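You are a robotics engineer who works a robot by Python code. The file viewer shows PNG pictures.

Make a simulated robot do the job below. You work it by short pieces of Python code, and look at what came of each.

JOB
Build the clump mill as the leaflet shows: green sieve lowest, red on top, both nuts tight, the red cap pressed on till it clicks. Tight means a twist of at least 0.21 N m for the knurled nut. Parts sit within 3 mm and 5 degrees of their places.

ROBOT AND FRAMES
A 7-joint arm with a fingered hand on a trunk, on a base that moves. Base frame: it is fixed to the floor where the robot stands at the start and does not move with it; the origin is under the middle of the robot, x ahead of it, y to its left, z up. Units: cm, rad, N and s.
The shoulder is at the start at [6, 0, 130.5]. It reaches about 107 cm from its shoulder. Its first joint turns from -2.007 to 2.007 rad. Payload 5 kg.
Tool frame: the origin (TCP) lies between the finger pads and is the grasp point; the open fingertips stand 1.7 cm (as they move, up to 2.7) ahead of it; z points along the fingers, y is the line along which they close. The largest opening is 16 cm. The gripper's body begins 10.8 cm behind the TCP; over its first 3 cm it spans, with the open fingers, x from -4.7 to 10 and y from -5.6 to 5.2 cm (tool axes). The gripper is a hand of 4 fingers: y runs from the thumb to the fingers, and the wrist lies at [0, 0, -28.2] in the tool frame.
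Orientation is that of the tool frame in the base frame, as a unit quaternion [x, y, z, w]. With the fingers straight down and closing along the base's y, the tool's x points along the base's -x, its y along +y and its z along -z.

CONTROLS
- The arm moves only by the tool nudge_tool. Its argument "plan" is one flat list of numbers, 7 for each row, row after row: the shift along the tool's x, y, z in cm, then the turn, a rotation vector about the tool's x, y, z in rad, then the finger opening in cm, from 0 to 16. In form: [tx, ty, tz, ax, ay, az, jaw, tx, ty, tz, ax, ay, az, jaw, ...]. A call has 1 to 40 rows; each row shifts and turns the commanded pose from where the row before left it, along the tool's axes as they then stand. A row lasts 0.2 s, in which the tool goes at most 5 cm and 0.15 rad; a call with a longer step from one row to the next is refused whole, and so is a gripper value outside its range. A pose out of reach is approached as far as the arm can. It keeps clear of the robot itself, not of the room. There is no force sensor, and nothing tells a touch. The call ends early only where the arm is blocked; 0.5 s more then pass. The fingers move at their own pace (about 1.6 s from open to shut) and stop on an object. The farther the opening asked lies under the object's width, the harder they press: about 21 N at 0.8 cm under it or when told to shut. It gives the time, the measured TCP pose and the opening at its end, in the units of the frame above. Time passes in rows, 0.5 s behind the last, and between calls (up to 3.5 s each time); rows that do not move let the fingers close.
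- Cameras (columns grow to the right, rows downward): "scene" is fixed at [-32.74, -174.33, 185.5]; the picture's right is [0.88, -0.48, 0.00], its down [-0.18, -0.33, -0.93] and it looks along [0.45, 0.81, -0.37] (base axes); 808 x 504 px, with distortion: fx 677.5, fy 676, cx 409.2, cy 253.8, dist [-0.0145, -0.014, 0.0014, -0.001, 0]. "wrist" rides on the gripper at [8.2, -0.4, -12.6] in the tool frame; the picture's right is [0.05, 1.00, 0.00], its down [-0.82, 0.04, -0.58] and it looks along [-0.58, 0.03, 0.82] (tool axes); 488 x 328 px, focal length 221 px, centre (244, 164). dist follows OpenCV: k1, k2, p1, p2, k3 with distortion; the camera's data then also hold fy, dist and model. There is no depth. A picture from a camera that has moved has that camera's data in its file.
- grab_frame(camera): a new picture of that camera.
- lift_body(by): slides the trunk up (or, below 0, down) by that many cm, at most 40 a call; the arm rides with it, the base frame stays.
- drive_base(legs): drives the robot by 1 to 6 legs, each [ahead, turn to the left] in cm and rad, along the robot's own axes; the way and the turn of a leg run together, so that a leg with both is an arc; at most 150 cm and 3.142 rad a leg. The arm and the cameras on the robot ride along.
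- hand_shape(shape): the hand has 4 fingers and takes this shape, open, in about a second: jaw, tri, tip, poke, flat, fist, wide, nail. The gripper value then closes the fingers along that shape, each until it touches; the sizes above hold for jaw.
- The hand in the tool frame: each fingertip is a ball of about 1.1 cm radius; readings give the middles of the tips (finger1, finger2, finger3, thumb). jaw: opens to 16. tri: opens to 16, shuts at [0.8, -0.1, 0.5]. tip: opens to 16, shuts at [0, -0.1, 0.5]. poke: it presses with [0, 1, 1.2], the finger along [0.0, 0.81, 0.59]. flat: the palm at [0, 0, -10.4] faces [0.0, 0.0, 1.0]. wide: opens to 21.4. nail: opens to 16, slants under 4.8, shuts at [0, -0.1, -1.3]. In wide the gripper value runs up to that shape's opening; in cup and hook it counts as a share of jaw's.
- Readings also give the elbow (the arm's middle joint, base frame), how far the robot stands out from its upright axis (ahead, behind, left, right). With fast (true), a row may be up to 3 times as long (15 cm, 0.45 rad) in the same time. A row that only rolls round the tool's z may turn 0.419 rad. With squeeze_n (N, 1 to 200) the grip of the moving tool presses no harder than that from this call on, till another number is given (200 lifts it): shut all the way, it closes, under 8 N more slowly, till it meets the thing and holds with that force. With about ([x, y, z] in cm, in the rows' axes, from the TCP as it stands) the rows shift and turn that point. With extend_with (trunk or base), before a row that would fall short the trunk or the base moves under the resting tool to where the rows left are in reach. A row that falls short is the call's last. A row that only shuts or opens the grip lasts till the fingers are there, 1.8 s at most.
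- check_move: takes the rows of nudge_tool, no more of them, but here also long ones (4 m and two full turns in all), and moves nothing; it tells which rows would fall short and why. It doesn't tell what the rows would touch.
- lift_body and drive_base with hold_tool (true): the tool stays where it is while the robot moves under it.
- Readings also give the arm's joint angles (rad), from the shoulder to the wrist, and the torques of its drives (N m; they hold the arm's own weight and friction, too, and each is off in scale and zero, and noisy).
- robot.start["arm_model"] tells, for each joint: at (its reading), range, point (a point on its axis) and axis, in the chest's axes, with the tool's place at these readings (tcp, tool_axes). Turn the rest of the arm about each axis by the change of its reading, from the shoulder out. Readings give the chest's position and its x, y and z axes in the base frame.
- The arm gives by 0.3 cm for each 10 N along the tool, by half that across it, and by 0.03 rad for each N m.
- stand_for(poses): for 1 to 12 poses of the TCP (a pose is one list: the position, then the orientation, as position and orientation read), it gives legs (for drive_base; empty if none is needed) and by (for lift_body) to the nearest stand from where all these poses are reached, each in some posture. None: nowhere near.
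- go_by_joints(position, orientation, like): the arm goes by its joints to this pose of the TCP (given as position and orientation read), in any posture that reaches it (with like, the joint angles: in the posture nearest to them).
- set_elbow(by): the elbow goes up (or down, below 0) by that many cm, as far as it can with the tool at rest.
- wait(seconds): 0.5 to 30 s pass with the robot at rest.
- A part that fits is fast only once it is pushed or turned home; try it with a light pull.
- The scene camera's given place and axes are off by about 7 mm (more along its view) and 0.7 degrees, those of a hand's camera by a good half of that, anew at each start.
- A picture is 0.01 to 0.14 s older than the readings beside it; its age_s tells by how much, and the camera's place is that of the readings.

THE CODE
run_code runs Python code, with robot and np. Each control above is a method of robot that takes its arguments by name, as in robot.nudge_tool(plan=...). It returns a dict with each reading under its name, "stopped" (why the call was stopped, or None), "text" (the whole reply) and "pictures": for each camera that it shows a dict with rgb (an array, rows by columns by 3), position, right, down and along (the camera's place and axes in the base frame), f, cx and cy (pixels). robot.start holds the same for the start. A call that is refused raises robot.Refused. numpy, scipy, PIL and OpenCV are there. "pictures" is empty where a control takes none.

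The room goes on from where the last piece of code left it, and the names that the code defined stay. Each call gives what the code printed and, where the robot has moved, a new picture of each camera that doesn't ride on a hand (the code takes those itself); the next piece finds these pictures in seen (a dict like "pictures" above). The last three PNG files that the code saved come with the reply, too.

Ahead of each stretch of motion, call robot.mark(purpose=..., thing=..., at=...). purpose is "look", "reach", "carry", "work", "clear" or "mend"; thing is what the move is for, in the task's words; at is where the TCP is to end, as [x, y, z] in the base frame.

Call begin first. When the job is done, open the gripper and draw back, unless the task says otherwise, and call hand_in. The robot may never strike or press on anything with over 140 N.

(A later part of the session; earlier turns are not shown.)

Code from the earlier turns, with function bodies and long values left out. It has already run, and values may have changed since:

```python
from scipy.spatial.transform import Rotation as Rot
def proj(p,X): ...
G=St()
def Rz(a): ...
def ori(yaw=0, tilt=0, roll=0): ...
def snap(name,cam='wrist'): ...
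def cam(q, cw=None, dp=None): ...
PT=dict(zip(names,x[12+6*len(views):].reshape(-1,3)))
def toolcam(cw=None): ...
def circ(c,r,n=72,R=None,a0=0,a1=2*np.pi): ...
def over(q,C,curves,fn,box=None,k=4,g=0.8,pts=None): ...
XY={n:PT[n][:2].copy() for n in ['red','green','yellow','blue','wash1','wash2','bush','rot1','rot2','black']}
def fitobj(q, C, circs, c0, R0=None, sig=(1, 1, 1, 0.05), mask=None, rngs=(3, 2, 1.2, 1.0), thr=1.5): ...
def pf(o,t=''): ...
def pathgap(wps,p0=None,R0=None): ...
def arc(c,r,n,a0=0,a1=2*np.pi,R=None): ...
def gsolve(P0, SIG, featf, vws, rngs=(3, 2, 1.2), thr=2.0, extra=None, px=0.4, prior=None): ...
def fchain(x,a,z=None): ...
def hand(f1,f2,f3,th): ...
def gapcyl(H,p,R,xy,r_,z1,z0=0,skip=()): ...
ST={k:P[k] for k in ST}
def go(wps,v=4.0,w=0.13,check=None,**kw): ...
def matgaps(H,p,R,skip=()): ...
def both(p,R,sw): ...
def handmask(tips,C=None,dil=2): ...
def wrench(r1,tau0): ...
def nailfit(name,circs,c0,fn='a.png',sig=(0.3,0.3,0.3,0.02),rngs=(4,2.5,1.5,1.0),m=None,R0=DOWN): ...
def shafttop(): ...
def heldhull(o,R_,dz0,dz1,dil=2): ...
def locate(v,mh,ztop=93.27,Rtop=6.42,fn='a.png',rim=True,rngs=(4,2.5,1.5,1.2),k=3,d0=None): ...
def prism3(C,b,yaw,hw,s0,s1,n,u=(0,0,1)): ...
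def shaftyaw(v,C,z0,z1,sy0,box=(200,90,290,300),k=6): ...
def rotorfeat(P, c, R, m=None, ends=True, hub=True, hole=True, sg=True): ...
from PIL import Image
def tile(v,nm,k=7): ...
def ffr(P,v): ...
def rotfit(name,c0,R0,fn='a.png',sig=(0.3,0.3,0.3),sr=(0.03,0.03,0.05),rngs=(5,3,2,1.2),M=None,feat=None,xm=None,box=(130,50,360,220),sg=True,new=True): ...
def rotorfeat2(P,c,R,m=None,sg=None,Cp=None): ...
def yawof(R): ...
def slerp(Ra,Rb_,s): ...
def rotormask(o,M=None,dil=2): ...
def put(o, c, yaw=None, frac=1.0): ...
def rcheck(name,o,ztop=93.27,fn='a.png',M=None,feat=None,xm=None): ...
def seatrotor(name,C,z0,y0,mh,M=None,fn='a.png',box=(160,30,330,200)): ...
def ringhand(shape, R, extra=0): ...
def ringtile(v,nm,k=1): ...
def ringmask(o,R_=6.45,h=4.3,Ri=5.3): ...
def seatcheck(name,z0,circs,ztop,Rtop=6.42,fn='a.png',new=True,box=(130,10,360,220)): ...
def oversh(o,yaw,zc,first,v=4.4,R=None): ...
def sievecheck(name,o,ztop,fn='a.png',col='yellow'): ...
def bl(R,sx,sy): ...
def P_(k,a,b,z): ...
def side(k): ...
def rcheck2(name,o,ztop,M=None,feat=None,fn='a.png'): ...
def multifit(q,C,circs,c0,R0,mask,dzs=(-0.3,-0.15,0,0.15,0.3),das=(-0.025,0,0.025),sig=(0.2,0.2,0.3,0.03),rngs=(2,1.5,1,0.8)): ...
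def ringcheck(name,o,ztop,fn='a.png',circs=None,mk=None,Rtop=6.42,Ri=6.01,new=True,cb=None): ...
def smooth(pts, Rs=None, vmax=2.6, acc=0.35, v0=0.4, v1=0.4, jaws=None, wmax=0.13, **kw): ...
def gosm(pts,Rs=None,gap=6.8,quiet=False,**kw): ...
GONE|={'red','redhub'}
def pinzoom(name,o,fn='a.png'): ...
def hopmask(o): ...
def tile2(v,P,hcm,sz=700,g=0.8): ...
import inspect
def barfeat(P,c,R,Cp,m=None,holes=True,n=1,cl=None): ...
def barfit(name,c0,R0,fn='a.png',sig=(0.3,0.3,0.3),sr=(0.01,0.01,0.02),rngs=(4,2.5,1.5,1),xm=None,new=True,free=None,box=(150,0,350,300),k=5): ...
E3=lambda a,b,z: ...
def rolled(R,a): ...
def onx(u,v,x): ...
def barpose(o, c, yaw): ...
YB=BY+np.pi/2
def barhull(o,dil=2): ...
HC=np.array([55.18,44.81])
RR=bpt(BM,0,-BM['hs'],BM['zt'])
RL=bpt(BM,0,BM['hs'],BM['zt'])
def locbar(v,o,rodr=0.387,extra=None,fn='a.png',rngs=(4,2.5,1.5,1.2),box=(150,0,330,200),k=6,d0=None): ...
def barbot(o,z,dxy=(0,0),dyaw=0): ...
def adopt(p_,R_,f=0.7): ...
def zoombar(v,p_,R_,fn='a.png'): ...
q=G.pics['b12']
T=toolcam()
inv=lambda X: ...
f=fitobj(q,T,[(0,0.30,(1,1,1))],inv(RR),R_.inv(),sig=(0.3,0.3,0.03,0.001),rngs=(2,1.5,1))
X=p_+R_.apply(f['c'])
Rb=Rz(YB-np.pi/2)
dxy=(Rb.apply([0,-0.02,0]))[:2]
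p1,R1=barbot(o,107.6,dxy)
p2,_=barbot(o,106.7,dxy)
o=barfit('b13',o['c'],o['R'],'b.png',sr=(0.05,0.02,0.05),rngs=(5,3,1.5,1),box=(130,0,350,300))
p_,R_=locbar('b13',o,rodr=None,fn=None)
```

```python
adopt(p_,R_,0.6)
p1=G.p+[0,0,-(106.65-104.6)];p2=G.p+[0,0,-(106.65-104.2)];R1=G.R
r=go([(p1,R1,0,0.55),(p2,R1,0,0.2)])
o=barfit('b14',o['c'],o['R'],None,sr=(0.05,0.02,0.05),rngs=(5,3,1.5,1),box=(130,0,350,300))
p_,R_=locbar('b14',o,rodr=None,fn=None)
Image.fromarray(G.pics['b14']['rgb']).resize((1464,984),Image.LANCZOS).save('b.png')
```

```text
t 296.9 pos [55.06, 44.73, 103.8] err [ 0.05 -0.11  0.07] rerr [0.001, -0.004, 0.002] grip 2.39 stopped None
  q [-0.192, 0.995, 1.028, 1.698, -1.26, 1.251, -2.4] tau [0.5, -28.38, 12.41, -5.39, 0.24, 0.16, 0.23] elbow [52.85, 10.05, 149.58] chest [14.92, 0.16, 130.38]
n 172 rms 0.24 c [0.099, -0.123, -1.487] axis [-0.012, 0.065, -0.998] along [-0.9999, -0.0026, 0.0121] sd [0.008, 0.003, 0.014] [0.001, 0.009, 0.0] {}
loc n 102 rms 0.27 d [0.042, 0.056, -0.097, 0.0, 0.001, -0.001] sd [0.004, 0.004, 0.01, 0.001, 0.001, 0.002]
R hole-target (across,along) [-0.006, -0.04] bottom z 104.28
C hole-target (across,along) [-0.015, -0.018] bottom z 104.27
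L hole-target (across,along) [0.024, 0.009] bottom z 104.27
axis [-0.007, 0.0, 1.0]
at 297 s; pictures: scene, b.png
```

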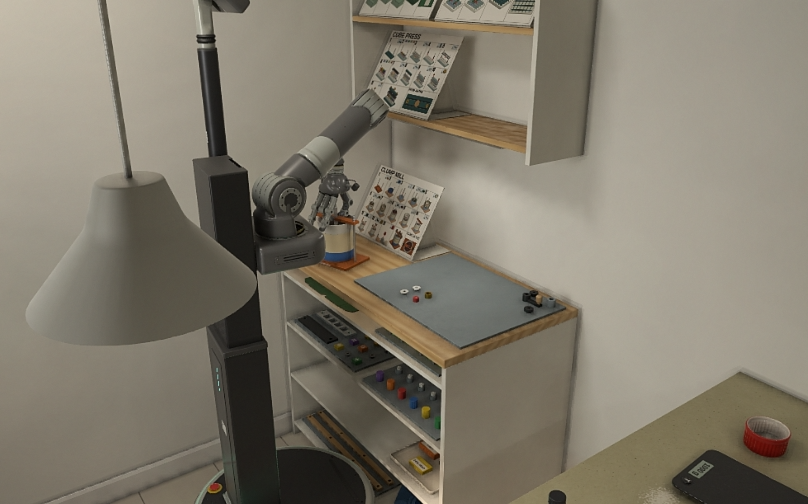

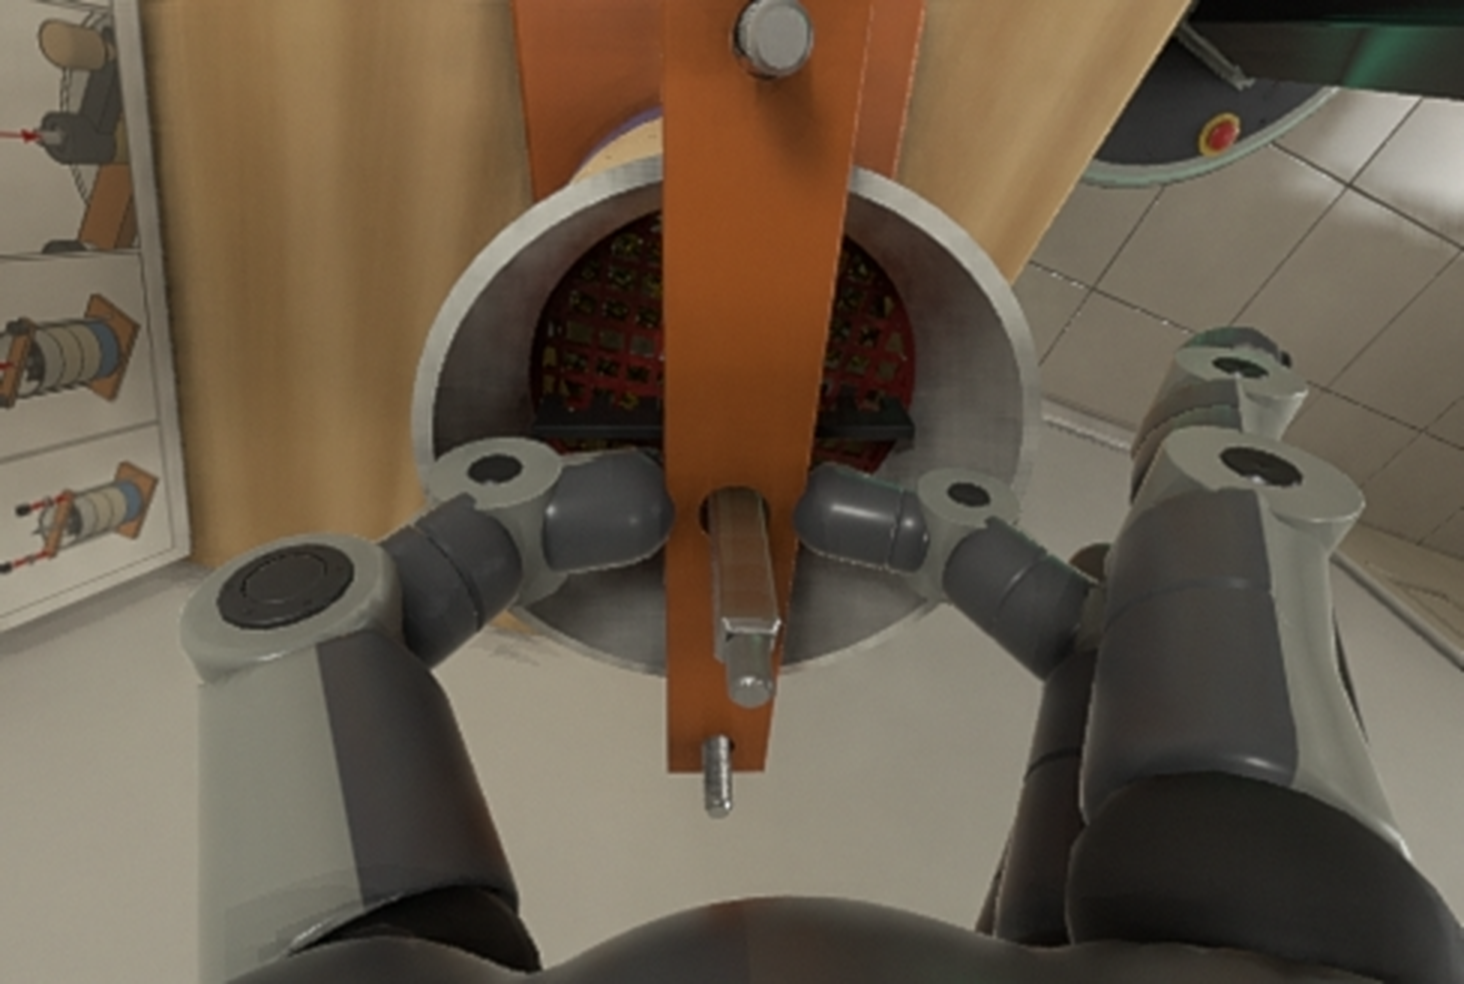

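```python
ims=[]
for v in ['b1','b2','b3','b4','b5','h1','h2']:
    if v not in G.pics: continue
    q=G.pics[v];C=cam(q)
    for P_ in([62.24,4.64,89.6],[67.2,5.29,89.6]):
        uv=proj(C,np.array([P_]))[0];d=(np.array(P_)-C['position'])@C['along']
        if d>0 and 15<uv[0]<473 and 10<uv[1]<318:
            h=2.4*221/d;im=Image.fromarray(q['rgb']).transform((400,400),Image.EXTENT,(uv[0]-h,uv[1]-h,uv[0]+h,uv[1]+h),Image.BICUBIC);ims.append(im);print(v,P_,uv,d)
W=Image.new('RGB',(1600,400*((len(ims)+3)//4)))
for i,im in enumerate(ims): W.paste(im,(400*(i%4),400*(i//4)))
W.save('a.png'); print(XY,PT)
```

```text
b1 [62.24, 4.64, 89.6] [187.32 221.79] 21.86119189434133
b1 [67.2, 5.29, 89.6] [136.31 220.2 ] 21.743001055036405
b2 [62.24, 4.64, 89.6] [181.55 242.61] 20.096445918393297
b2 [67.2, 5.29, 89.6] [125.91 240.53] 19.95939140124678
b3 [62.24, 4.64, 89.6] [180.83 244.  ] 20.08082045701565
b3 [67.2, 5.29, 89.6] [125.1  242.18] 19.93682210724257
b4 [62.24, 4.64, 89.6] [183.65 234.67] 20.824101134939465
b4 [67.2, 5.29, 89.6] [129.97 232.71] 20.68435580464397
b5 [62.24, 4.64, 89.6] [172.32 104.23] 15.1110601783911
b5 [67.2, 5.29, 89.6] [ 97.82 100.54] 14.947836152390666
h1 [62.24, 4.64, 89.6] [168.01 197.92] 24.922992707202074
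h1 [67.2, 5.29, 89.6] [203.71 218.14] 26.889162887506412
h2 [62.24, 4.64, 89.6] [161.57 213.85] 23.351695169628545
h2 [67.2, 5.29, 89.6] [200.01 234.05] 25.32059749731068
{'red': array([74.35, 19.65]), 'green': array([76.85,  4.81]), 'yellow': array([78.75, -9.57]), 'blue': array([89.33, 21.06]), 'wash1': array([62.24,  4.64]), 'wash2': array([67.2 ,  5.29]), 'bush': array([68.06, -1.14]), 'rot1': array([ 67.76, -25.64]), 'rot2': array([ 80.62, -23.95]), 'black': array([ 66.82, -12.4 ]), 'ring1': array([91.21,  6.69]), 'ring2': array([93.08, -7.68]), 'hop': array([60.91, 17.08]), 'seat': array([55.15, 44.85])} {'barC': array([57.86, -3.  , 89.75]), 'barL': array([56.8 ,  5.66, 89.64]), 'barR': array([ 59.  , -11.51,  89.76]), 'bc1': array([53.11, 33.11, 89.32]), 'bc2': array([44.62, 50.77, 89.04]), 'bc3': array([57.  , 56.75, 89.25]), 'bc4': array([65.58, 38.88, 89.05]), 'black': array([ 66.77, -12.15,  90.87]), 'blue': array([89.32, 21.26, 91.24]), 'bush': array([67.98, -0.91, 90.04]), 'cap': array([63.03, -1.8 , 89.96]), 'corner': array([ 52.72, -36.71,  87.45]), 'cornerL': array([39.22, 68.03, 87.84]), 'crank': array([ 95.05, -18.21,  90.9 ]), 'green': array([76.75,  4.99, 90.1 ]), 'knob': array([ 95.48, -23.83,  92.38]), 'matc': array([ 59.91, -33.83,  88.34]), 'nut1': array([ 90.55, -25.41,  90.04]), 'nut2': array([ 99.19, -16.84,  90.08]), 'red': array([75.07, 19.25, 90.05]), 'rodLb': array([51.43, 52.53, 89.71]), 'rodLt': array([ 51.44,  52.55, 107.27]), 'rodRb': array([58.88, 37.09, 89.4 ]), 'rodRt': array([ 58.87,  37.12, 107.27]), 'rot1': array([ 67.78, -25.48,  90.76]), 'rot2': array([ 80.58, -23.71,  90.77]), 'wash1': array([62.18,  4.87, 89.79]), 'wash2': array([67.13,  5.55, 89.8 ]), 'yellow': array([78.69, -9.39, 90.13])}
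at 297 s; pictures: a.png
```

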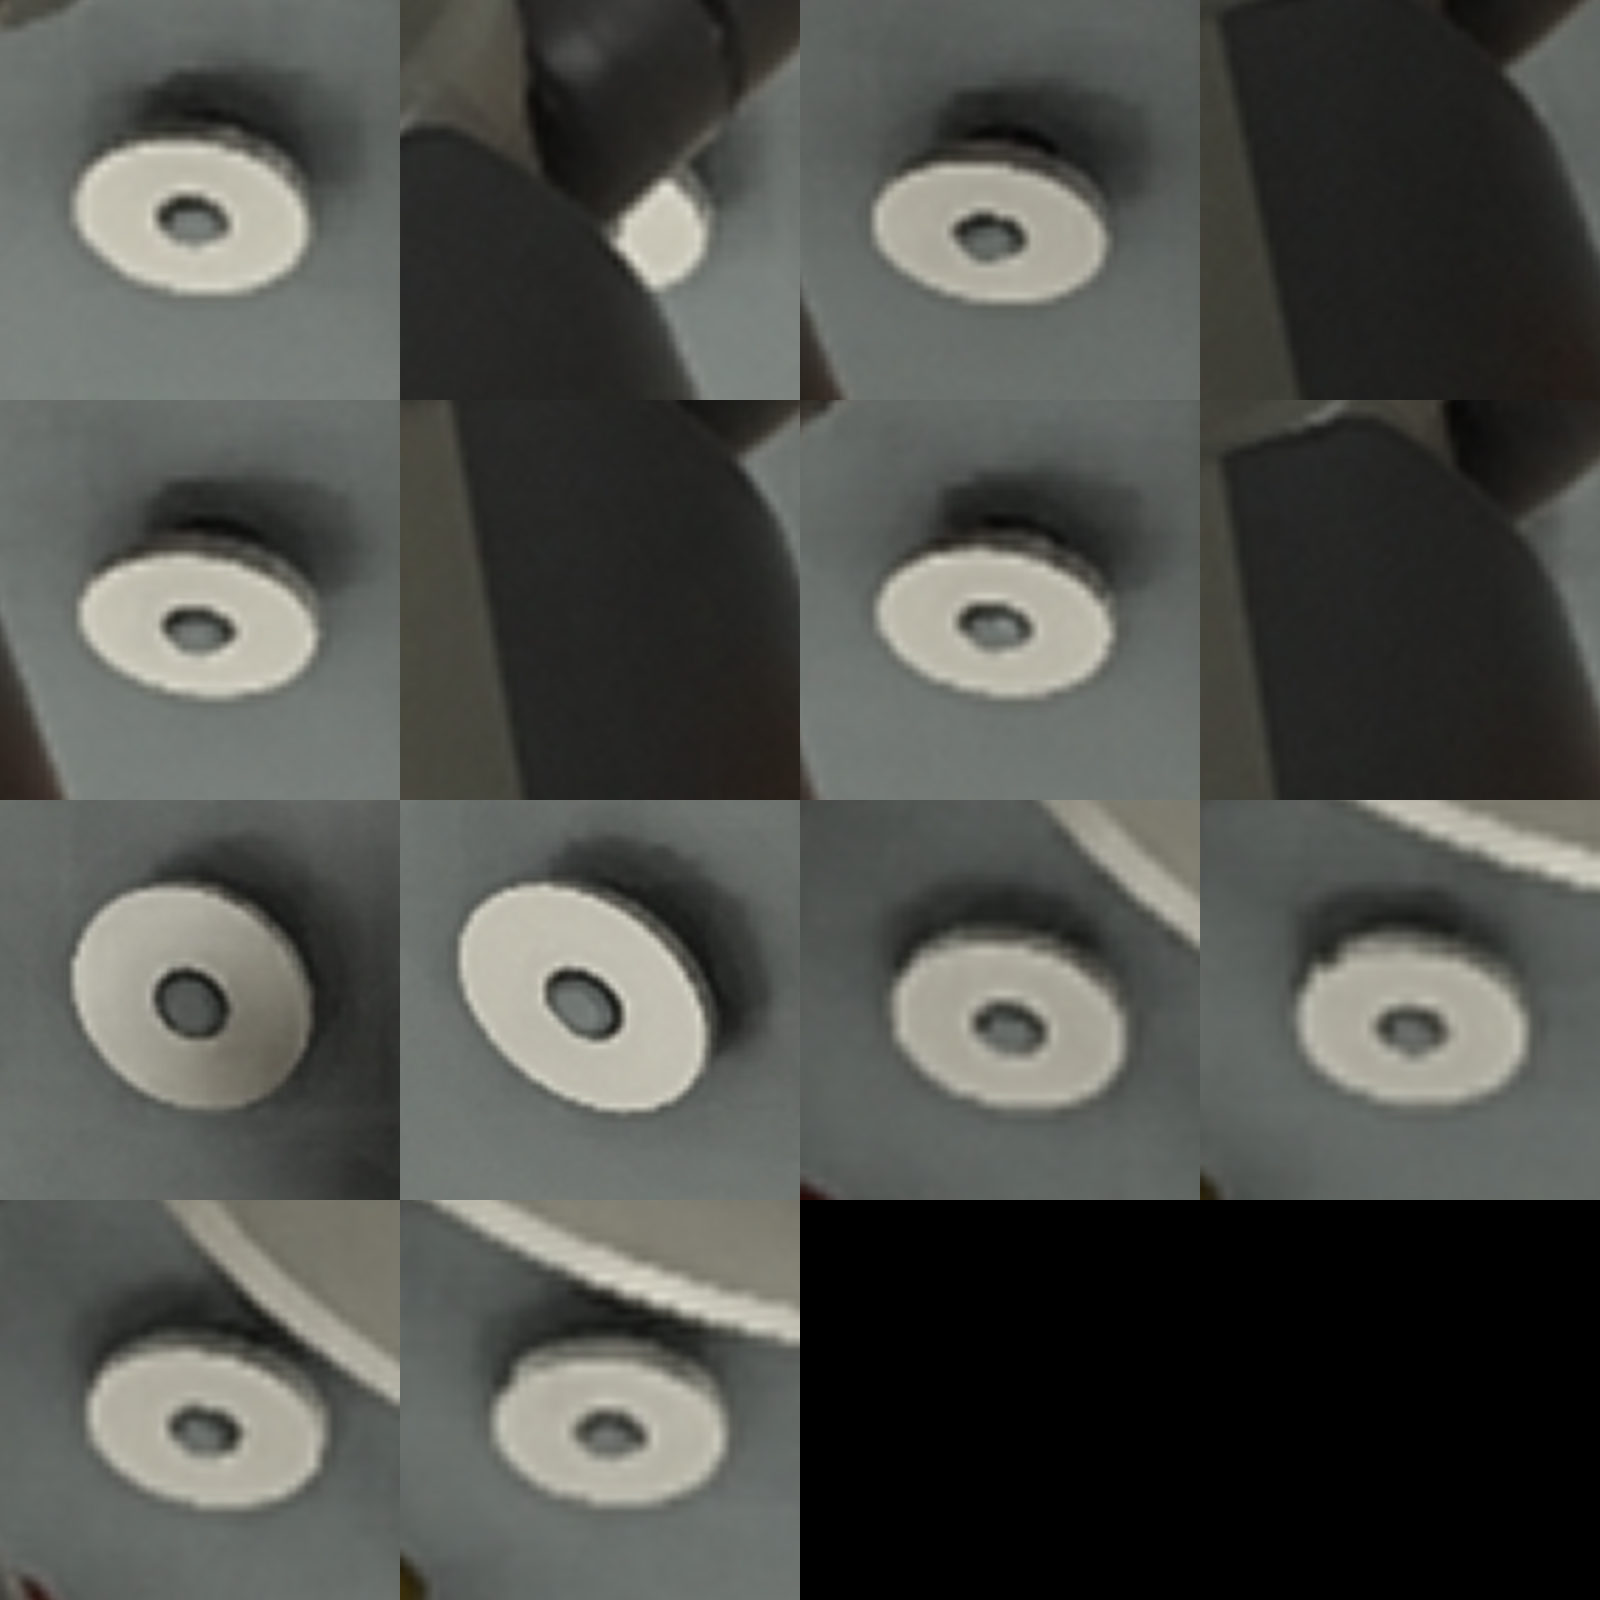

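```python
def chainpts(c,r_,nm,S,Nn):
    for i in range(len(c)-1):
        for t in np.linspace(0,1,7): S.append([*(c[i]+(c[i+1]-c[i])*t),r_[i]+(r_[i+1]-r_[i])*t]);Nn.append(nm)
def nailhand(w,spare=(12.4,-1.4)):
    S0,N0=hand(12.3,3,12.3,3);k=np.isin(N0,['body','wrist','cam']);S=list(S0[k]);Nn=list(N0[k])
    a=w/2+1.27;b=w/2+1.0
    chainpts(np.array([[0,-3.8,-11],[0,-(6.8+0.55*(a-2.54)),-5.65],[0,-a-2.2,-1.93],[0,-a,-1.39]]),[1.6,1.55,1.3,1.27],'th',S,Nn)
    chainpts(np.array([[0,3.9,-11],[0,6.4+0.55*(b-1.96),-5.0],[0,b+2.3,-1.9],[0,b,-1.17]]),[1.3,1.25,1.15,1.0],'f2',S,Nn)
    for x,nm in((3,'f1'),(-3,'f3')):
        c,r_=fchain(x,spare[0]);c=c.copy();c[3]=[x,spare[0],spare[1]];chainpts(c,r_,nm,S,Nn)
    return np.array(S),np.array(Nn)
print(fchain(3,12.3)[0],fchain(3,10.2)[0]);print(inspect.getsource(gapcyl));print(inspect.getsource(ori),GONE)
EXTRA={}
def millgaps(H,p,R,skip=(),lim=2.0):
    ob=dict(stack=(HC,7.05,104.19),shaft=(np.array(ST['c'][:2]),0.69,109.94),rodR=(RR[:2],.39,107.27),rodL=(RL[:2],.39,107.27),**EXTRA)
    g={k:gapcyl(H,p,R,*v) for k,v in ob.items() if k not in skip}
    if 'bar' not in skip:
        X=Rz(YB-np.pi/2).inv().apply(p+R.apply(H[0][:,:3])-[55.2,44.87,104.7]);d=np.linalg.norm(np.maximum(np.abs(X)-[1.5,10,0.5],0),axis=1)-H[0][:,3];g['bar']=(round(float(d.min()),2),str(H[1][d.argmin()]))
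    return {k:v for k,v in g.items() if v[0]<lim}
def pathmin(wps,Hf,fn):
    best={}
    for i,w_ in enumerate(wps):
        for k,v in fn(Hf(w_[2]) if callable(Hf) else Hf,w_[0],w_[1]).items():
            if k not in best or v[0]<best[k][0]: best[k]=(v[0],v[1],i)
    return best
Rw=ori(1.0);print(Rw.apply([0,1,0]),Rw.apply([0,0,1]))
W2=np.array([67.25,5.33]);W1=np.array([62.29,4.68])
for W_,sk in((W2,'wash2'),(W1,'wash1')): print(matgaps(nailhand(3.7),np.array([*W_,88.7]),Rw,skip=(sk,'mat')))
al=Rb.apply([0,1,0]);p0=G.p.copy()
pts=[p0+[0,0,2.4],p0-3.5*al+[0,0,5.2],p0-12*al+[0,0,5.0],np.array([65.5,17,101]),np.array([*W2,94.5])+[0,1,0],np.array([*W2,91.4])]
Rs=[G.R,G.R,slerp(G.R,Rw,0.2),slerp(G.R,Rw,0.7),Rw,Rw]
wps=smooth(pts,Rs,jaws=[3.8]*6,vmax=4.5,acc=0.9);print(len(wps),pathmin(wps,nailhand(3.8),lambda H,p,R:millgaps(H,p,R,skip=('stack',))),pathmin(wps[4:],nailhand(3.8),millgaps),pathgap(wps)[0].min())
```

```text
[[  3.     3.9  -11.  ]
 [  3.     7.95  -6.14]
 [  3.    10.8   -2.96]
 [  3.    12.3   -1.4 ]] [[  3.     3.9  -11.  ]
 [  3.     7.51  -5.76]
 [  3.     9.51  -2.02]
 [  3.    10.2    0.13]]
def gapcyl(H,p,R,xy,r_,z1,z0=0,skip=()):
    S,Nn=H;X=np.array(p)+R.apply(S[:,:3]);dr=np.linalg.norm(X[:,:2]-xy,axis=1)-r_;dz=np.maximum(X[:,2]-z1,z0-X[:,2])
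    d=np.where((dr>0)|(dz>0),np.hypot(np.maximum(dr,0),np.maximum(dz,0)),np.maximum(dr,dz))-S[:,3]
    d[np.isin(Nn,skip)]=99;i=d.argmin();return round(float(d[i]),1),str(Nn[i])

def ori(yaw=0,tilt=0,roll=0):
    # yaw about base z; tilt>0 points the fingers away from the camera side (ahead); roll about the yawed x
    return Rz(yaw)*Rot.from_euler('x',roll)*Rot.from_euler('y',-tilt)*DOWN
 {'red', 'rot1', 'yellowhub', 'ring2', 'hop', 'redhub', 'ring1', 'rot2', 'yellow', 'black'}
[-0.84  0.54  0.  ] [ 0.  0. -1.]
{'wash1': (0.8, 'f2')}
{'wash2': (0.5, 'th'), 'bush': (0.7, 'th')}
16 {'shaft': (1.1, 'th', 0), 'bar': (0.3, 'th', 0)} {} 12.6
at 297 s; pictures: none, as the robot has not moved
```

```python
robot.mark(purpose='clear',thing='orange bar',at=list(pts[1].round(1)))
r=go([(G.p,G.R,3.8)])
o=barfit('b15',o['c'],o['R'],None,sr=(0.05,0.02,0.05),rngs=(5,3,1.5,1));locbar('b15',o,rodr=None,fn=None);print(G.pics['b15']['tips'])
robot.mark(purpose='reach',thing='washer',at=[*W2.round(1),88.7])
r=gosm(pts,Rs,jaws=[3.8]*6,vmax=4.5,acc=0.9)
WSH=[(0,1.367,None),(0,0.426,None)]
def washfit(name,c0,R0=None,fn='a.png',sig=(0.4,0.4,0.3,0.005),rngs=(5,3,1.5,1),circs=WSH,k=9,new=True,hw=32,xm=None):
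    q=snap(name) if new else G.pics[name];T=toolcam();m=handmask(q['tips'],dil=3)
    if xm is not None: m=m|xm
    R0=Rot.from_quat(G.last['orientation']).inv() if R0 is None else R0
    o=fitobj(q,T,circs,c0,R0,mask=m,sig=sig,rngs=rngs);pf(o,name)
    u,v=proj(T,o['c'][None])[0]
    if fn: over(q,T,o['curves'],fn,(int(u-2*hw),int(max(0,v-1.5*hw)),int(u+2*hw),int(v+1.5*hw)),k,pts=o['pts'])
    return o
def intool(X): return Rot.from_quat(G.last['orientation']).inv().apply(np.array(X)-G.last['position'])
def inworld(c): return np.array(G.last['position'])+Rot.from_quat(G.last['orientation']).apply(c)
o=washfit('w1',intool([*W2,89.94]));print(inworld(o['c']),G.pics['w1']['tips'])
```

```text
t 298.4 pos [55.07, 44.74, 103.83] err [ 0.06 -0.1   0.1 ] rerr [0.004, -0.001, 0.001] grip 3.79 stopped None
  q [-0.194, 0.995, 1.028, 1.696, -1.26, 1.253, -2.402] tau [1.43, -27.14, 11.54, -5.9, 0.07, 0.34, 0.09] elbow [52.85, 10.05, 149.58] chest [14.91, 0.15, 130.38]
n 202 rms 0.34 c [0.132, -0.088, -1.471] axis [-0.016, 0.068, -0.998] along [-0.9999, -0.0047, 0.0152] sd [0.009, 0.003, 0.014] [0.001, 0.009, 0.0] {}
loc n 103 rms 0.28 d [0.049, 0.06, -0.1, -0.001, 0.001, -0.001] sd [0.004, 0.004, 0.009, 0.001, 0.001, 0.002]
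R hole-target (across,along) [-0.041, -0.068] bottom z 104.34
C hole-target (across,along) [-0.033, -0.045] bottom z 104.3
L hole-target (across,along) [0.022, -0.018] bottom z 104.26
axis [-0.01, 0.005, 1.0]
[[3.01, 12.05, -0.95], [0.02, 2.89, -1.23], [-3.02, 12.23, -1.47], [-0.02, -3.17, -1.47]]
16 rows, shelf 12.6
t 302.1 pos [67.08, 5.12, 91.47] err [-0.17 -0.21  0.07] rerr [-0.003, -0.004, 0.003] grip 3.79 stopped None
  q [0.513, 0.953, 0.723, 2.035, -1.342, 0.735, -1.738] tau [0.41, -25.75, 8.6, -3.25, -0.11, 0.15, 0.16] elbow [51.18, -13.98, 150.33] chest [14.84, 0.09, 130.36]
w1 c [-0.142, -0.055, 1.465] axis [0.0, -0.003, -1.0] n 55 rms 0.19 sd [0.038, 0.007, 0.061, 0.005, 0.005]
[67.21  5.21 90.01] [[3.04, 12.5, -1.53], [0.02, 2.89, -1.23], [-3.01, 12.41, -1.44], [-0.02, -3.17, -1.47]]
at 302 s; pictures: scene, a.png
```

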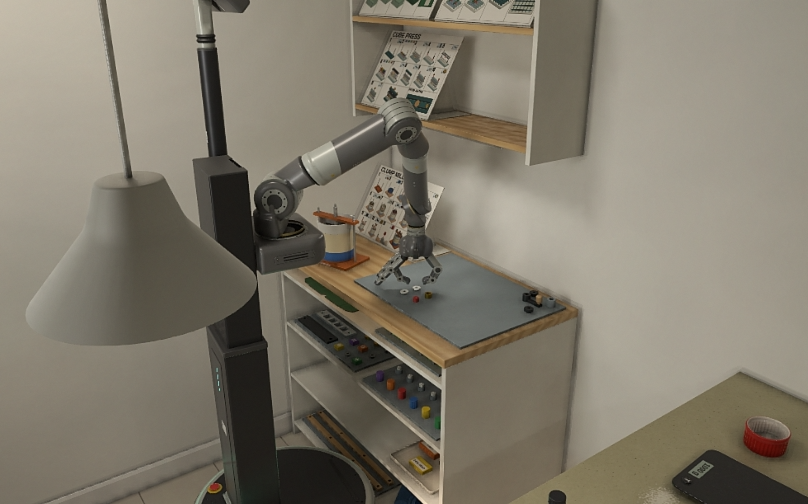

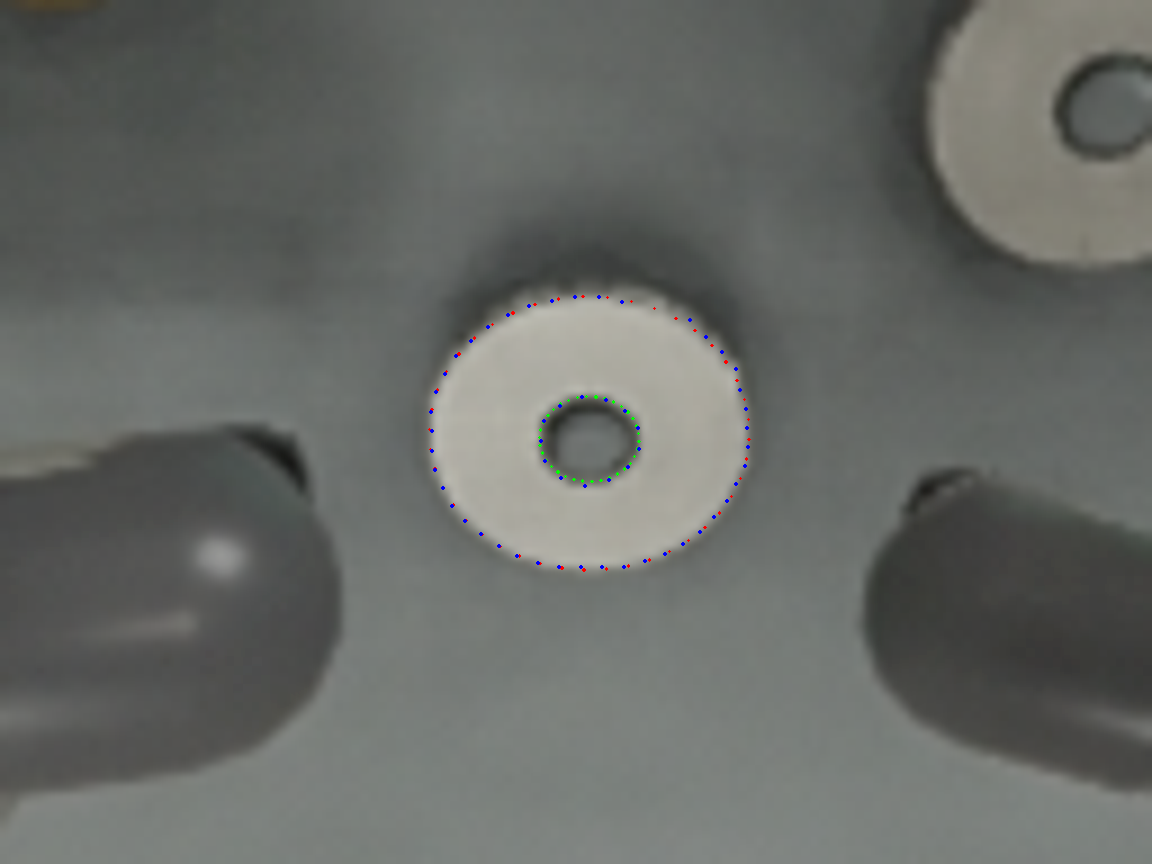

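```python
def aim(c_now,c_want,f=0.7,R=None):
    # commanded position that brings a point seen at c_now (tool) to c_want (tool); f of the present following error is taken to stay
    X=inworld(c_now);e=np.array(G.last['position'])-G.p;R=G.R if R is None else R
    return X-R.apply(c_want)-f*e
sync_e=np.array(G.last['position'])-G.p
c=o['c']+np.array([-0.03,0,0.04]);pg=aim(c,[0.0,-0.05,-1.27],0.6);print(pg,inworld(c))
r=go([(pg+[0,0,0.9],G.R,3.8,1.0),(pg,G.R,3.8,0.45)])
o=washfit('w2',np.array([0,-0.05,-1.27]));print(inworld(o['c']),G.pics['w2']['tips'])
```

```text
[67.28  5.38 88.65] [67.22  5.23 89.97]
t 303.3 pos [67.29, 5.25, 88.72] err [ 0.01 -0.13  0.07] rerr [-0.003, -0.004, 0.003] grip 3.83 stopped None
  q [0.476, 1.002, 0.674, 2.011, -1.382, 0.698, -1.689] tau [1.07, -26.27, 8.36, -3.59, 0.06, 0.18, 0.13] elbow [52.51, -13.12, 148.57] chest [14.85, 0.11, 130.36]
w2 c [-0.042, -0.019, -1.093] axis [0.001, -0.004, -1.0] n 59 rms 0.19 sd [0.035, 0.006, 0.046, 0.005, 0.005]
[67.32  5.28 89.81] [[3.04, 12.5, -1.53], [0.02, 2.89, -1.23], [-3.01, 12.41, -1.44], [-0.02, -3.17, -1.47]]
at 303 s; pictures: scene, a.png
```

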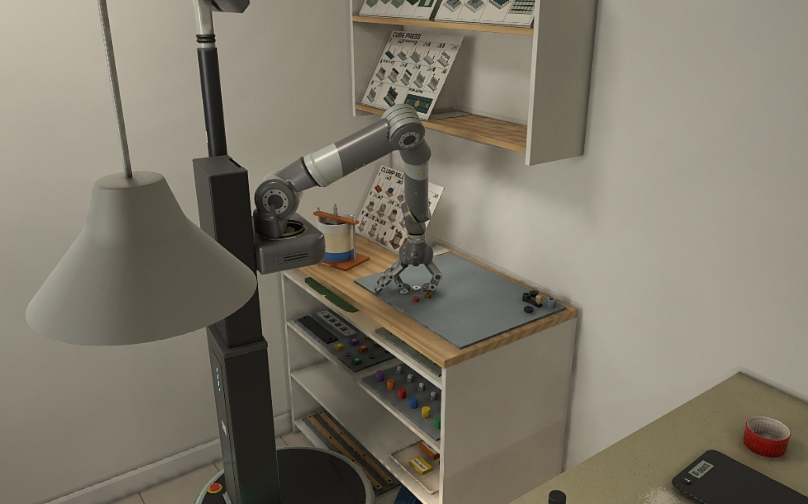

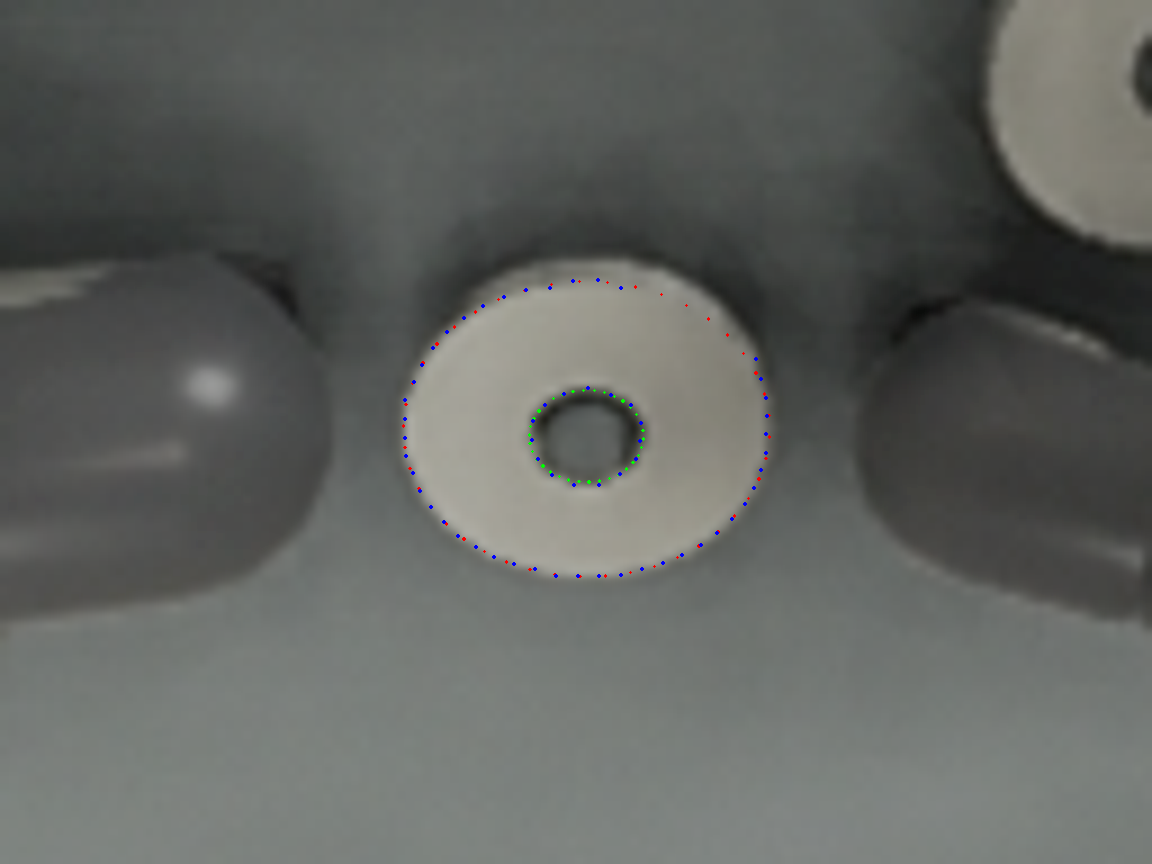

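```python
p=G.p+G.R.apply([-0.02,0,0.22]);R_=G.R
r=go([(p,R_,3.8,0.3)]);o=washfit('w3',o['c']-[0,0,0.2],fn=None);print(inworld(o['c']),G.pics['w3']['tips'])
```

```text
t 303.8 pos [67.14, 5.15, 88.75] err [-0.15 -0.25  0.32] rerr [-0.001, -0.003, 0.006] grip 3.85 stopped None
  q [0.476, 1.005, 0.674, 2.009, -1.384, 0.696, -1.689] tau [1.73, -25.06, 7.05, -3.37, -0.08, 0.12, 0.05] elbow [52.62, -13.38, 148.64] chest [14.82, 0.11, 130.37]
w3 c [-0.049, -0.023, -1.15] axis [0.0, -0.003, -1.0] n 59 rms 0.13 sd [0.034, 0.006, 0.045, 0.005, 0.005]
[67.18  5.18 89.9 ] [[3.04, 12.5, -1.53], [0.02, 2.89, -1.23], [-3.01, 12.41, -1.44], [-0.02, -3.17, -1.47]]
at 304 s; pictures: scene
```

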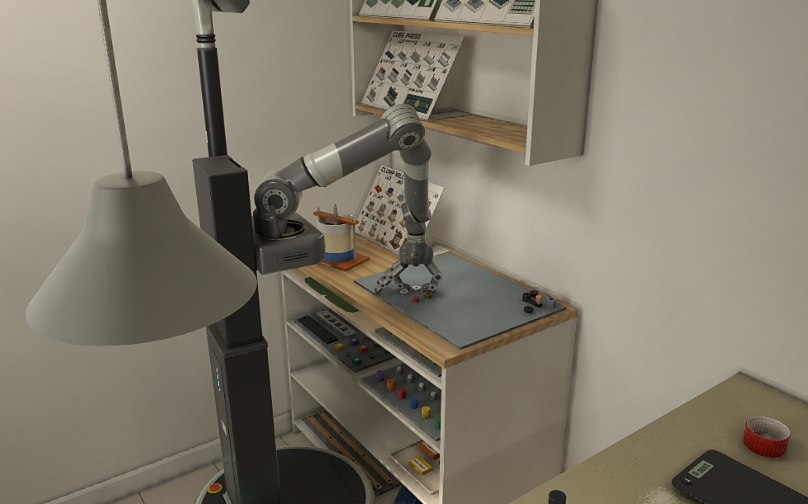

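```python
p=G.p+[0,0,0.08];R_=G.R
robot.mark(purpose='carry',thing='washer',at=[51.5,52.6,105.3])
r=go([(p,R_,0)],hold=2,squeeze_n=5);print(snap('w4')['tips'])
r=go([(p+[0,0,0.7],R_,0,0.7),(p+[0,0,2.3],R_,0,0.8)])
o=washfit('w5',o['c'],sig=(0.3,0.3,0.3,0.1));print(G.pics['w5']['tips'])
```

```text
t 304.9 pos [67.35, 5.17, 88.6] err [ 0.06 -0.23  0.09] rerr [-0.002, -0.005, 0.006] grip 2.52 stopped None
  q [0.475, 1.004, 0.672, 2.009, -1.386, 0.696, -1.688] tau [0.35, -24.77, 6.89, -2.96, -0.02, 0.08, 0.14] elbow [52.62, -13.38, 148.64] chest [14.86, 0.1, 130.35]
[[3.06, 12.38, -1.43], [-0.07, 2.23, -1.19], [-3.01, 12.41, -1.44], [-0.09, -2.51, -1.45]]
t 306.0 pos [67.31, 5.23, 90.92] err [ 0.02 -0.17  0.11] rerr [-0.002, -0.005, 0.006] grip 2.08 stopped None
  q [0.499, 0.958, 0.707, 2.028, -1.34, 0.724, -1.733] tau [0.08, -25.28, 7.7, -4.25, -0.09, 0.26, -0.01] elbow [51.52, -13.7, 150.17] chest [14.86, 0.1, 130.35]
w5 c [0.089, -0.048, -1.129] axis [0.064, 0.07, -0.995] n 33 rms 0.36 sd [0.101, 0.01, 0.147, 0.026, 0.025]
[[2.97, 10.32, 0.13], [-0.05, 2.01, -1.23], [-3.01, 10.02, 0.2], [-0.09, -2.51, -1.45]]
at 306 s; pictures: scene, a.png
```

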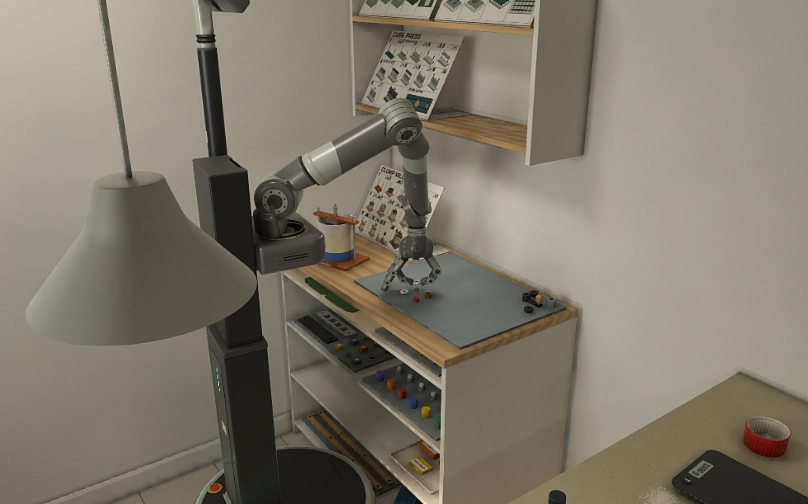

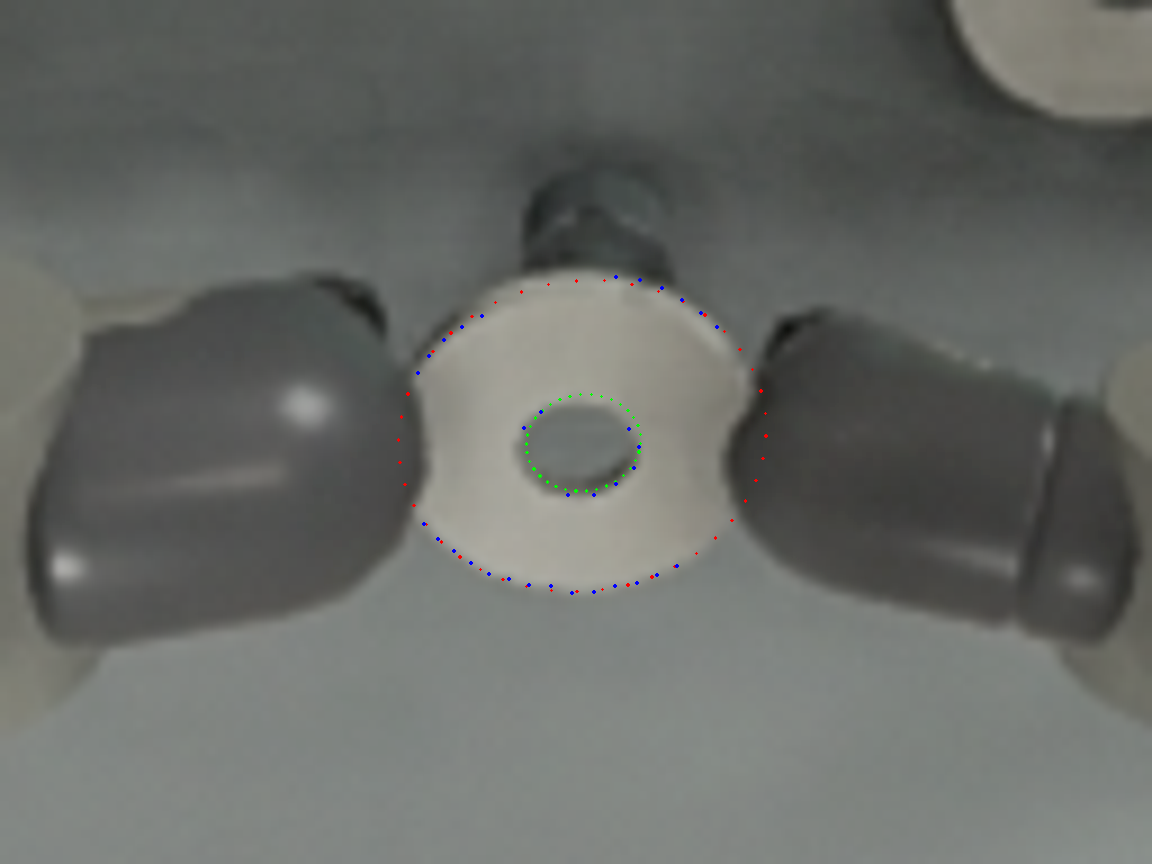

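```python
def ringfeat(P,c,R,a0,m,n=1.0):
    # R: z up (frame), a0: azimuth of camera in that frame
    Ro,ri,h=P['R'],P['r'],P['h'];cb=c+R.apply([0,0,-h]);N=lambda k:max(4,int(k*n))
    return [(*arc(c,Ro,N(30),a0+1.35,a0+2*np.pi-1.35,R=R),None,m),(*arc(cb,Ro,N(22),a0-1.2,a0+1.2,R=R),None,m),(*arc(c,ri,N(20),R=R),None,m)]
WP=dict(R=1.367,r=0.44,h=0.3)
def ringfit(name,c0,R0,P0,fn='a.png',sig=(0.3,0.3,0.3),sr=0.1,rngs=(3,2,1.2,1),new=True,free=None,feat=ringfeat,k=12,hw=24,xm=None,dil=2):
    q=snap(name) if new else G.pics[name];T=toolcam();m=handmask(q['tips'],dil=dil)
    if xm is not None: m=m|xm
    cl=R0.inv().apply(T['position']-c0);a0=np.arctan2(cl[1],cl[0])
    Rr=lambda P:R0*Rot.from_rotvec([*P['rv'],0])
    def ff(P,v): return T,feat(P,P['c'],Rr(P),a0,m)
    P=gsolve(dict(P0,c=c0,rv=np.zeros(2)),dict(c=np.array(sig),rv=np.array([sr,sr]),**(free or {})),ff,[name],rngs=rngs)
    R=Rr(P);o=dict(c=P['c'],R=R,axis=R.apply([0,0,1]),P=P)
    print(name,'n',P['_n'],'rms',round(P['_rms'],2),'c',P['c'].round(3).tolist(),'axis',o['axis'].round(3).tolist(),'sd',P['_sd']['c'].round(3).tolist(),P['_sd']['rv'].round(3).tolist(),{k_:round(P[k_],3) for k_ in (free or {})})
    u,v=proj(T,o['c'][None])[0]
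    if fn: over(q,T,[f[0] for f in ff(P,0)[1]],fn,(int(u-2*hw),int(max(0,v-1.5*hw)),int(u+2*hw),int(v+1.5*hw)),k,pts=P['_pts'][name])
    return o
R0=G.R.inv()
ringfit('w1',np.array([-0.142,-0.055,1.465]),R0,WP,None,sr=0.003,new=False,free=dict(h=.2,r=.05))
ringfit('w2',np.array([-0.04,-0.02,-1.12]),R0,WP,None,sr=0.003,new=False,free=dict(h=.2,r=.05))
ringfit('w3',np.array([-0.049,-0.023,-1.15]),R0,WP,'b.png',sr=0.003,new=False,free=dict(h=.2,r=.05))
o=ringfit('w5',np.array([0,-0.06,-1.13]),R0,WP,'a.png',new=False)
```

```text
w1 n 70 rms 0.15 c [-0.222, -0.049, 1.571] axis [-0.001, 0.0, -1.0] sd [0.051, 0.006, 0.075] [0.003, 0.003] {'h': 0.07, 'r': 0.438}
w2 n 67 rms 0.18 c [-0.079, -0.016, -1.052] axis [0.0, 0.0, -1.0] sd [0.047, 0.006, 0.057] [0.003, 0.003] {'h': 0.329, 'r': 0.43}
w3 n 67 rms 0.16 c [-0.07, -0.019, -1.13] axis [0.0, 0.0, -1.0] sd [0.047, 0.006, 0.057] [0.003, 0.003] {'h': 0.328, 'r': 0.428}
w5 n 50 rms 0.16 c [0.014, -0.093, -1.117] axis [-0.003, -0.003, -1.0] sd [0.077, 0.009, 0.11] [0.018, 0.021] {}
at 306 s; pictures: b.png, a.png
```

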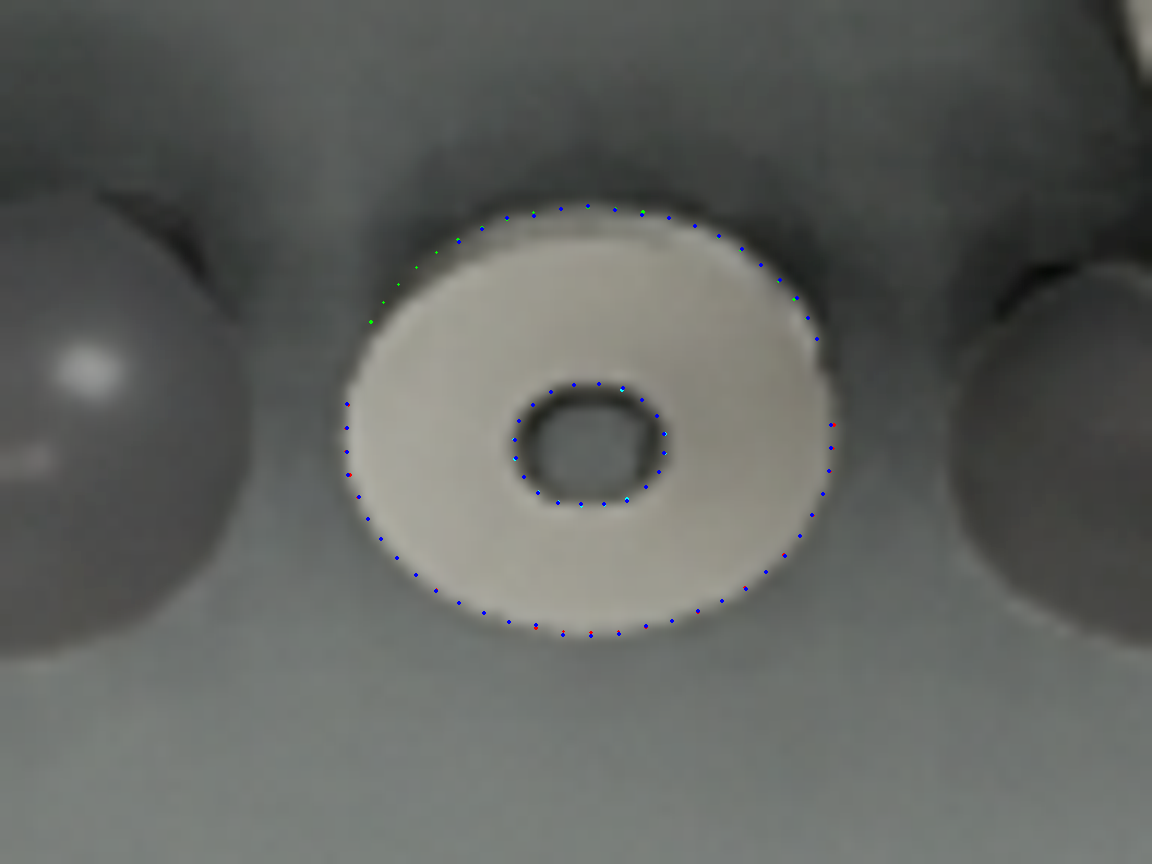

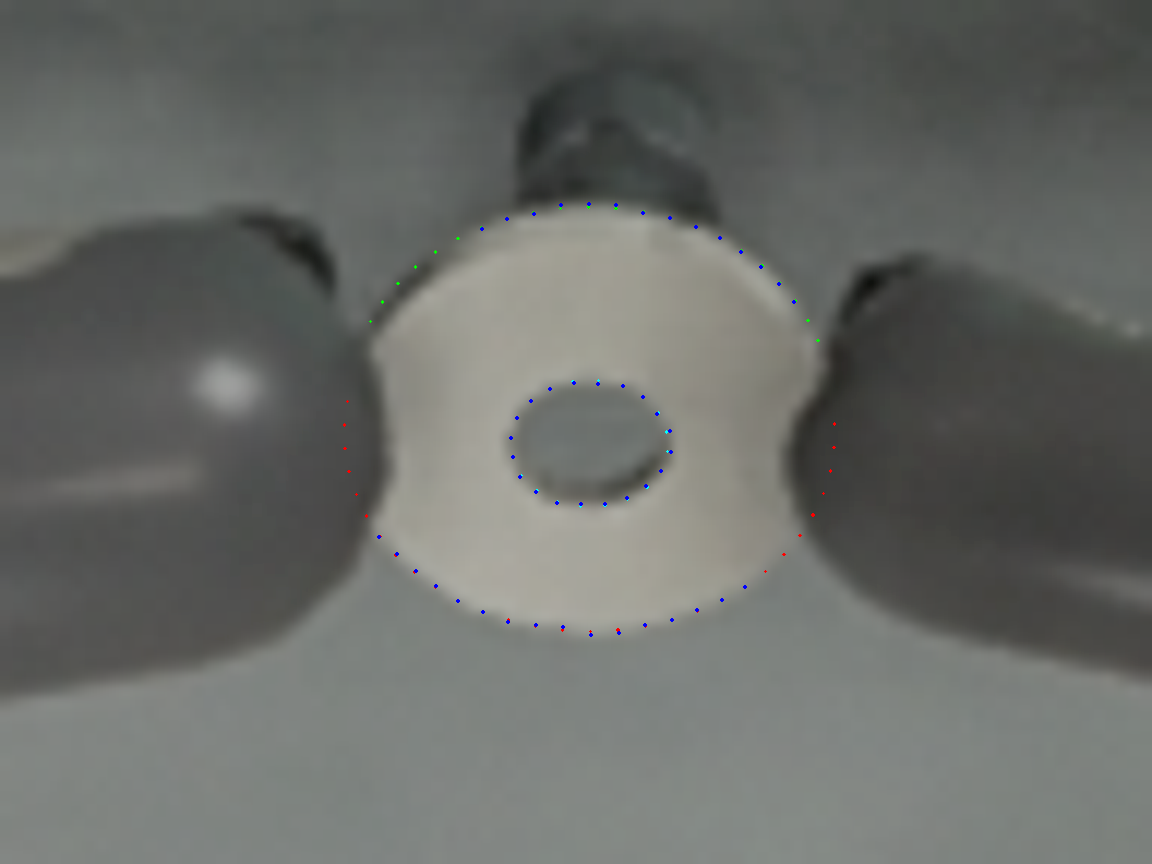

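```python
WP=dict(R=1.367,r=0.445,h=0.32)
Rw=G.R;pe=np.array([*RL[:2],107.27+1.0+0.32])-Rw.apply(o['c']);p0=G.p.copy()
pts=[p0+[-0.8,1.5,4],np.array([62.5,22,106]),np.array([58,39,112.3]),np.array([52.3,51,111.6]),pe+[0,0,1.2],pe]
wps=smooth(pts,[Rw]*6,vmax=3.8,acc=0.55);H=nailhand(2.1,(10.2,0.15))
print(len(wps),pathmin(wps,H,millgaps),pathgap(wps)[0].min(),millgaps(nailhand(3.6),pe-[0,0,2.0],Rw))
```

```text
23 {'rodL': (1.2, 'th', 22)} 14.3 {'stack': (1.4, 'th'), 'rodL': (1.3, 'th'), 'bar': (0.39, 'th')}
at 306 s; pictures: none, as the robot has not moved
```

```python
r=gosm(pts,[Rw]*6,vmax=3.8,acc=0.55)
o=ringfit('w6',o['c'],o['R'],WP,'a.png');print(G.pics['w6']['tips'])
Image.fromarray(G.pics['w6']['rgb']).resize((1464,984),Image.LANCZOS).save('b.png')
```

```text
23 rows, shelf 14.3
t 310.9 pos [51.39, 52.59, 107.53] err [-0.04 -0.08  0.06] rerr [0.001, -0.006, 0.002] grip 2.1 stopped None
  q [-0.433, 0.92, 0.934, 1.567, -1.171, 1.271, -1.342] tau [1.14, -28.96, 11.2, -7.08, -0.03, 0.02, 0.1] elbow [48.63, 16.42, 151.81] chest [14.86, 0.14, 130.31]
w6 n 52 rms 0.17 c [-0.02, -0.145, -1.126] axis [0.004, -0.063, -0.998] sd [0.065, 0.008, 0.094] [0.019, 0.018] {}
[[3.0, 10.03, 0.24], [-0.03, 1.86, -1.37], [-3.01, 10.02, 0.2], [-0.09, -2.51, -1.45]]
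at 311 s; pictures: scene, a.png, b.png
```

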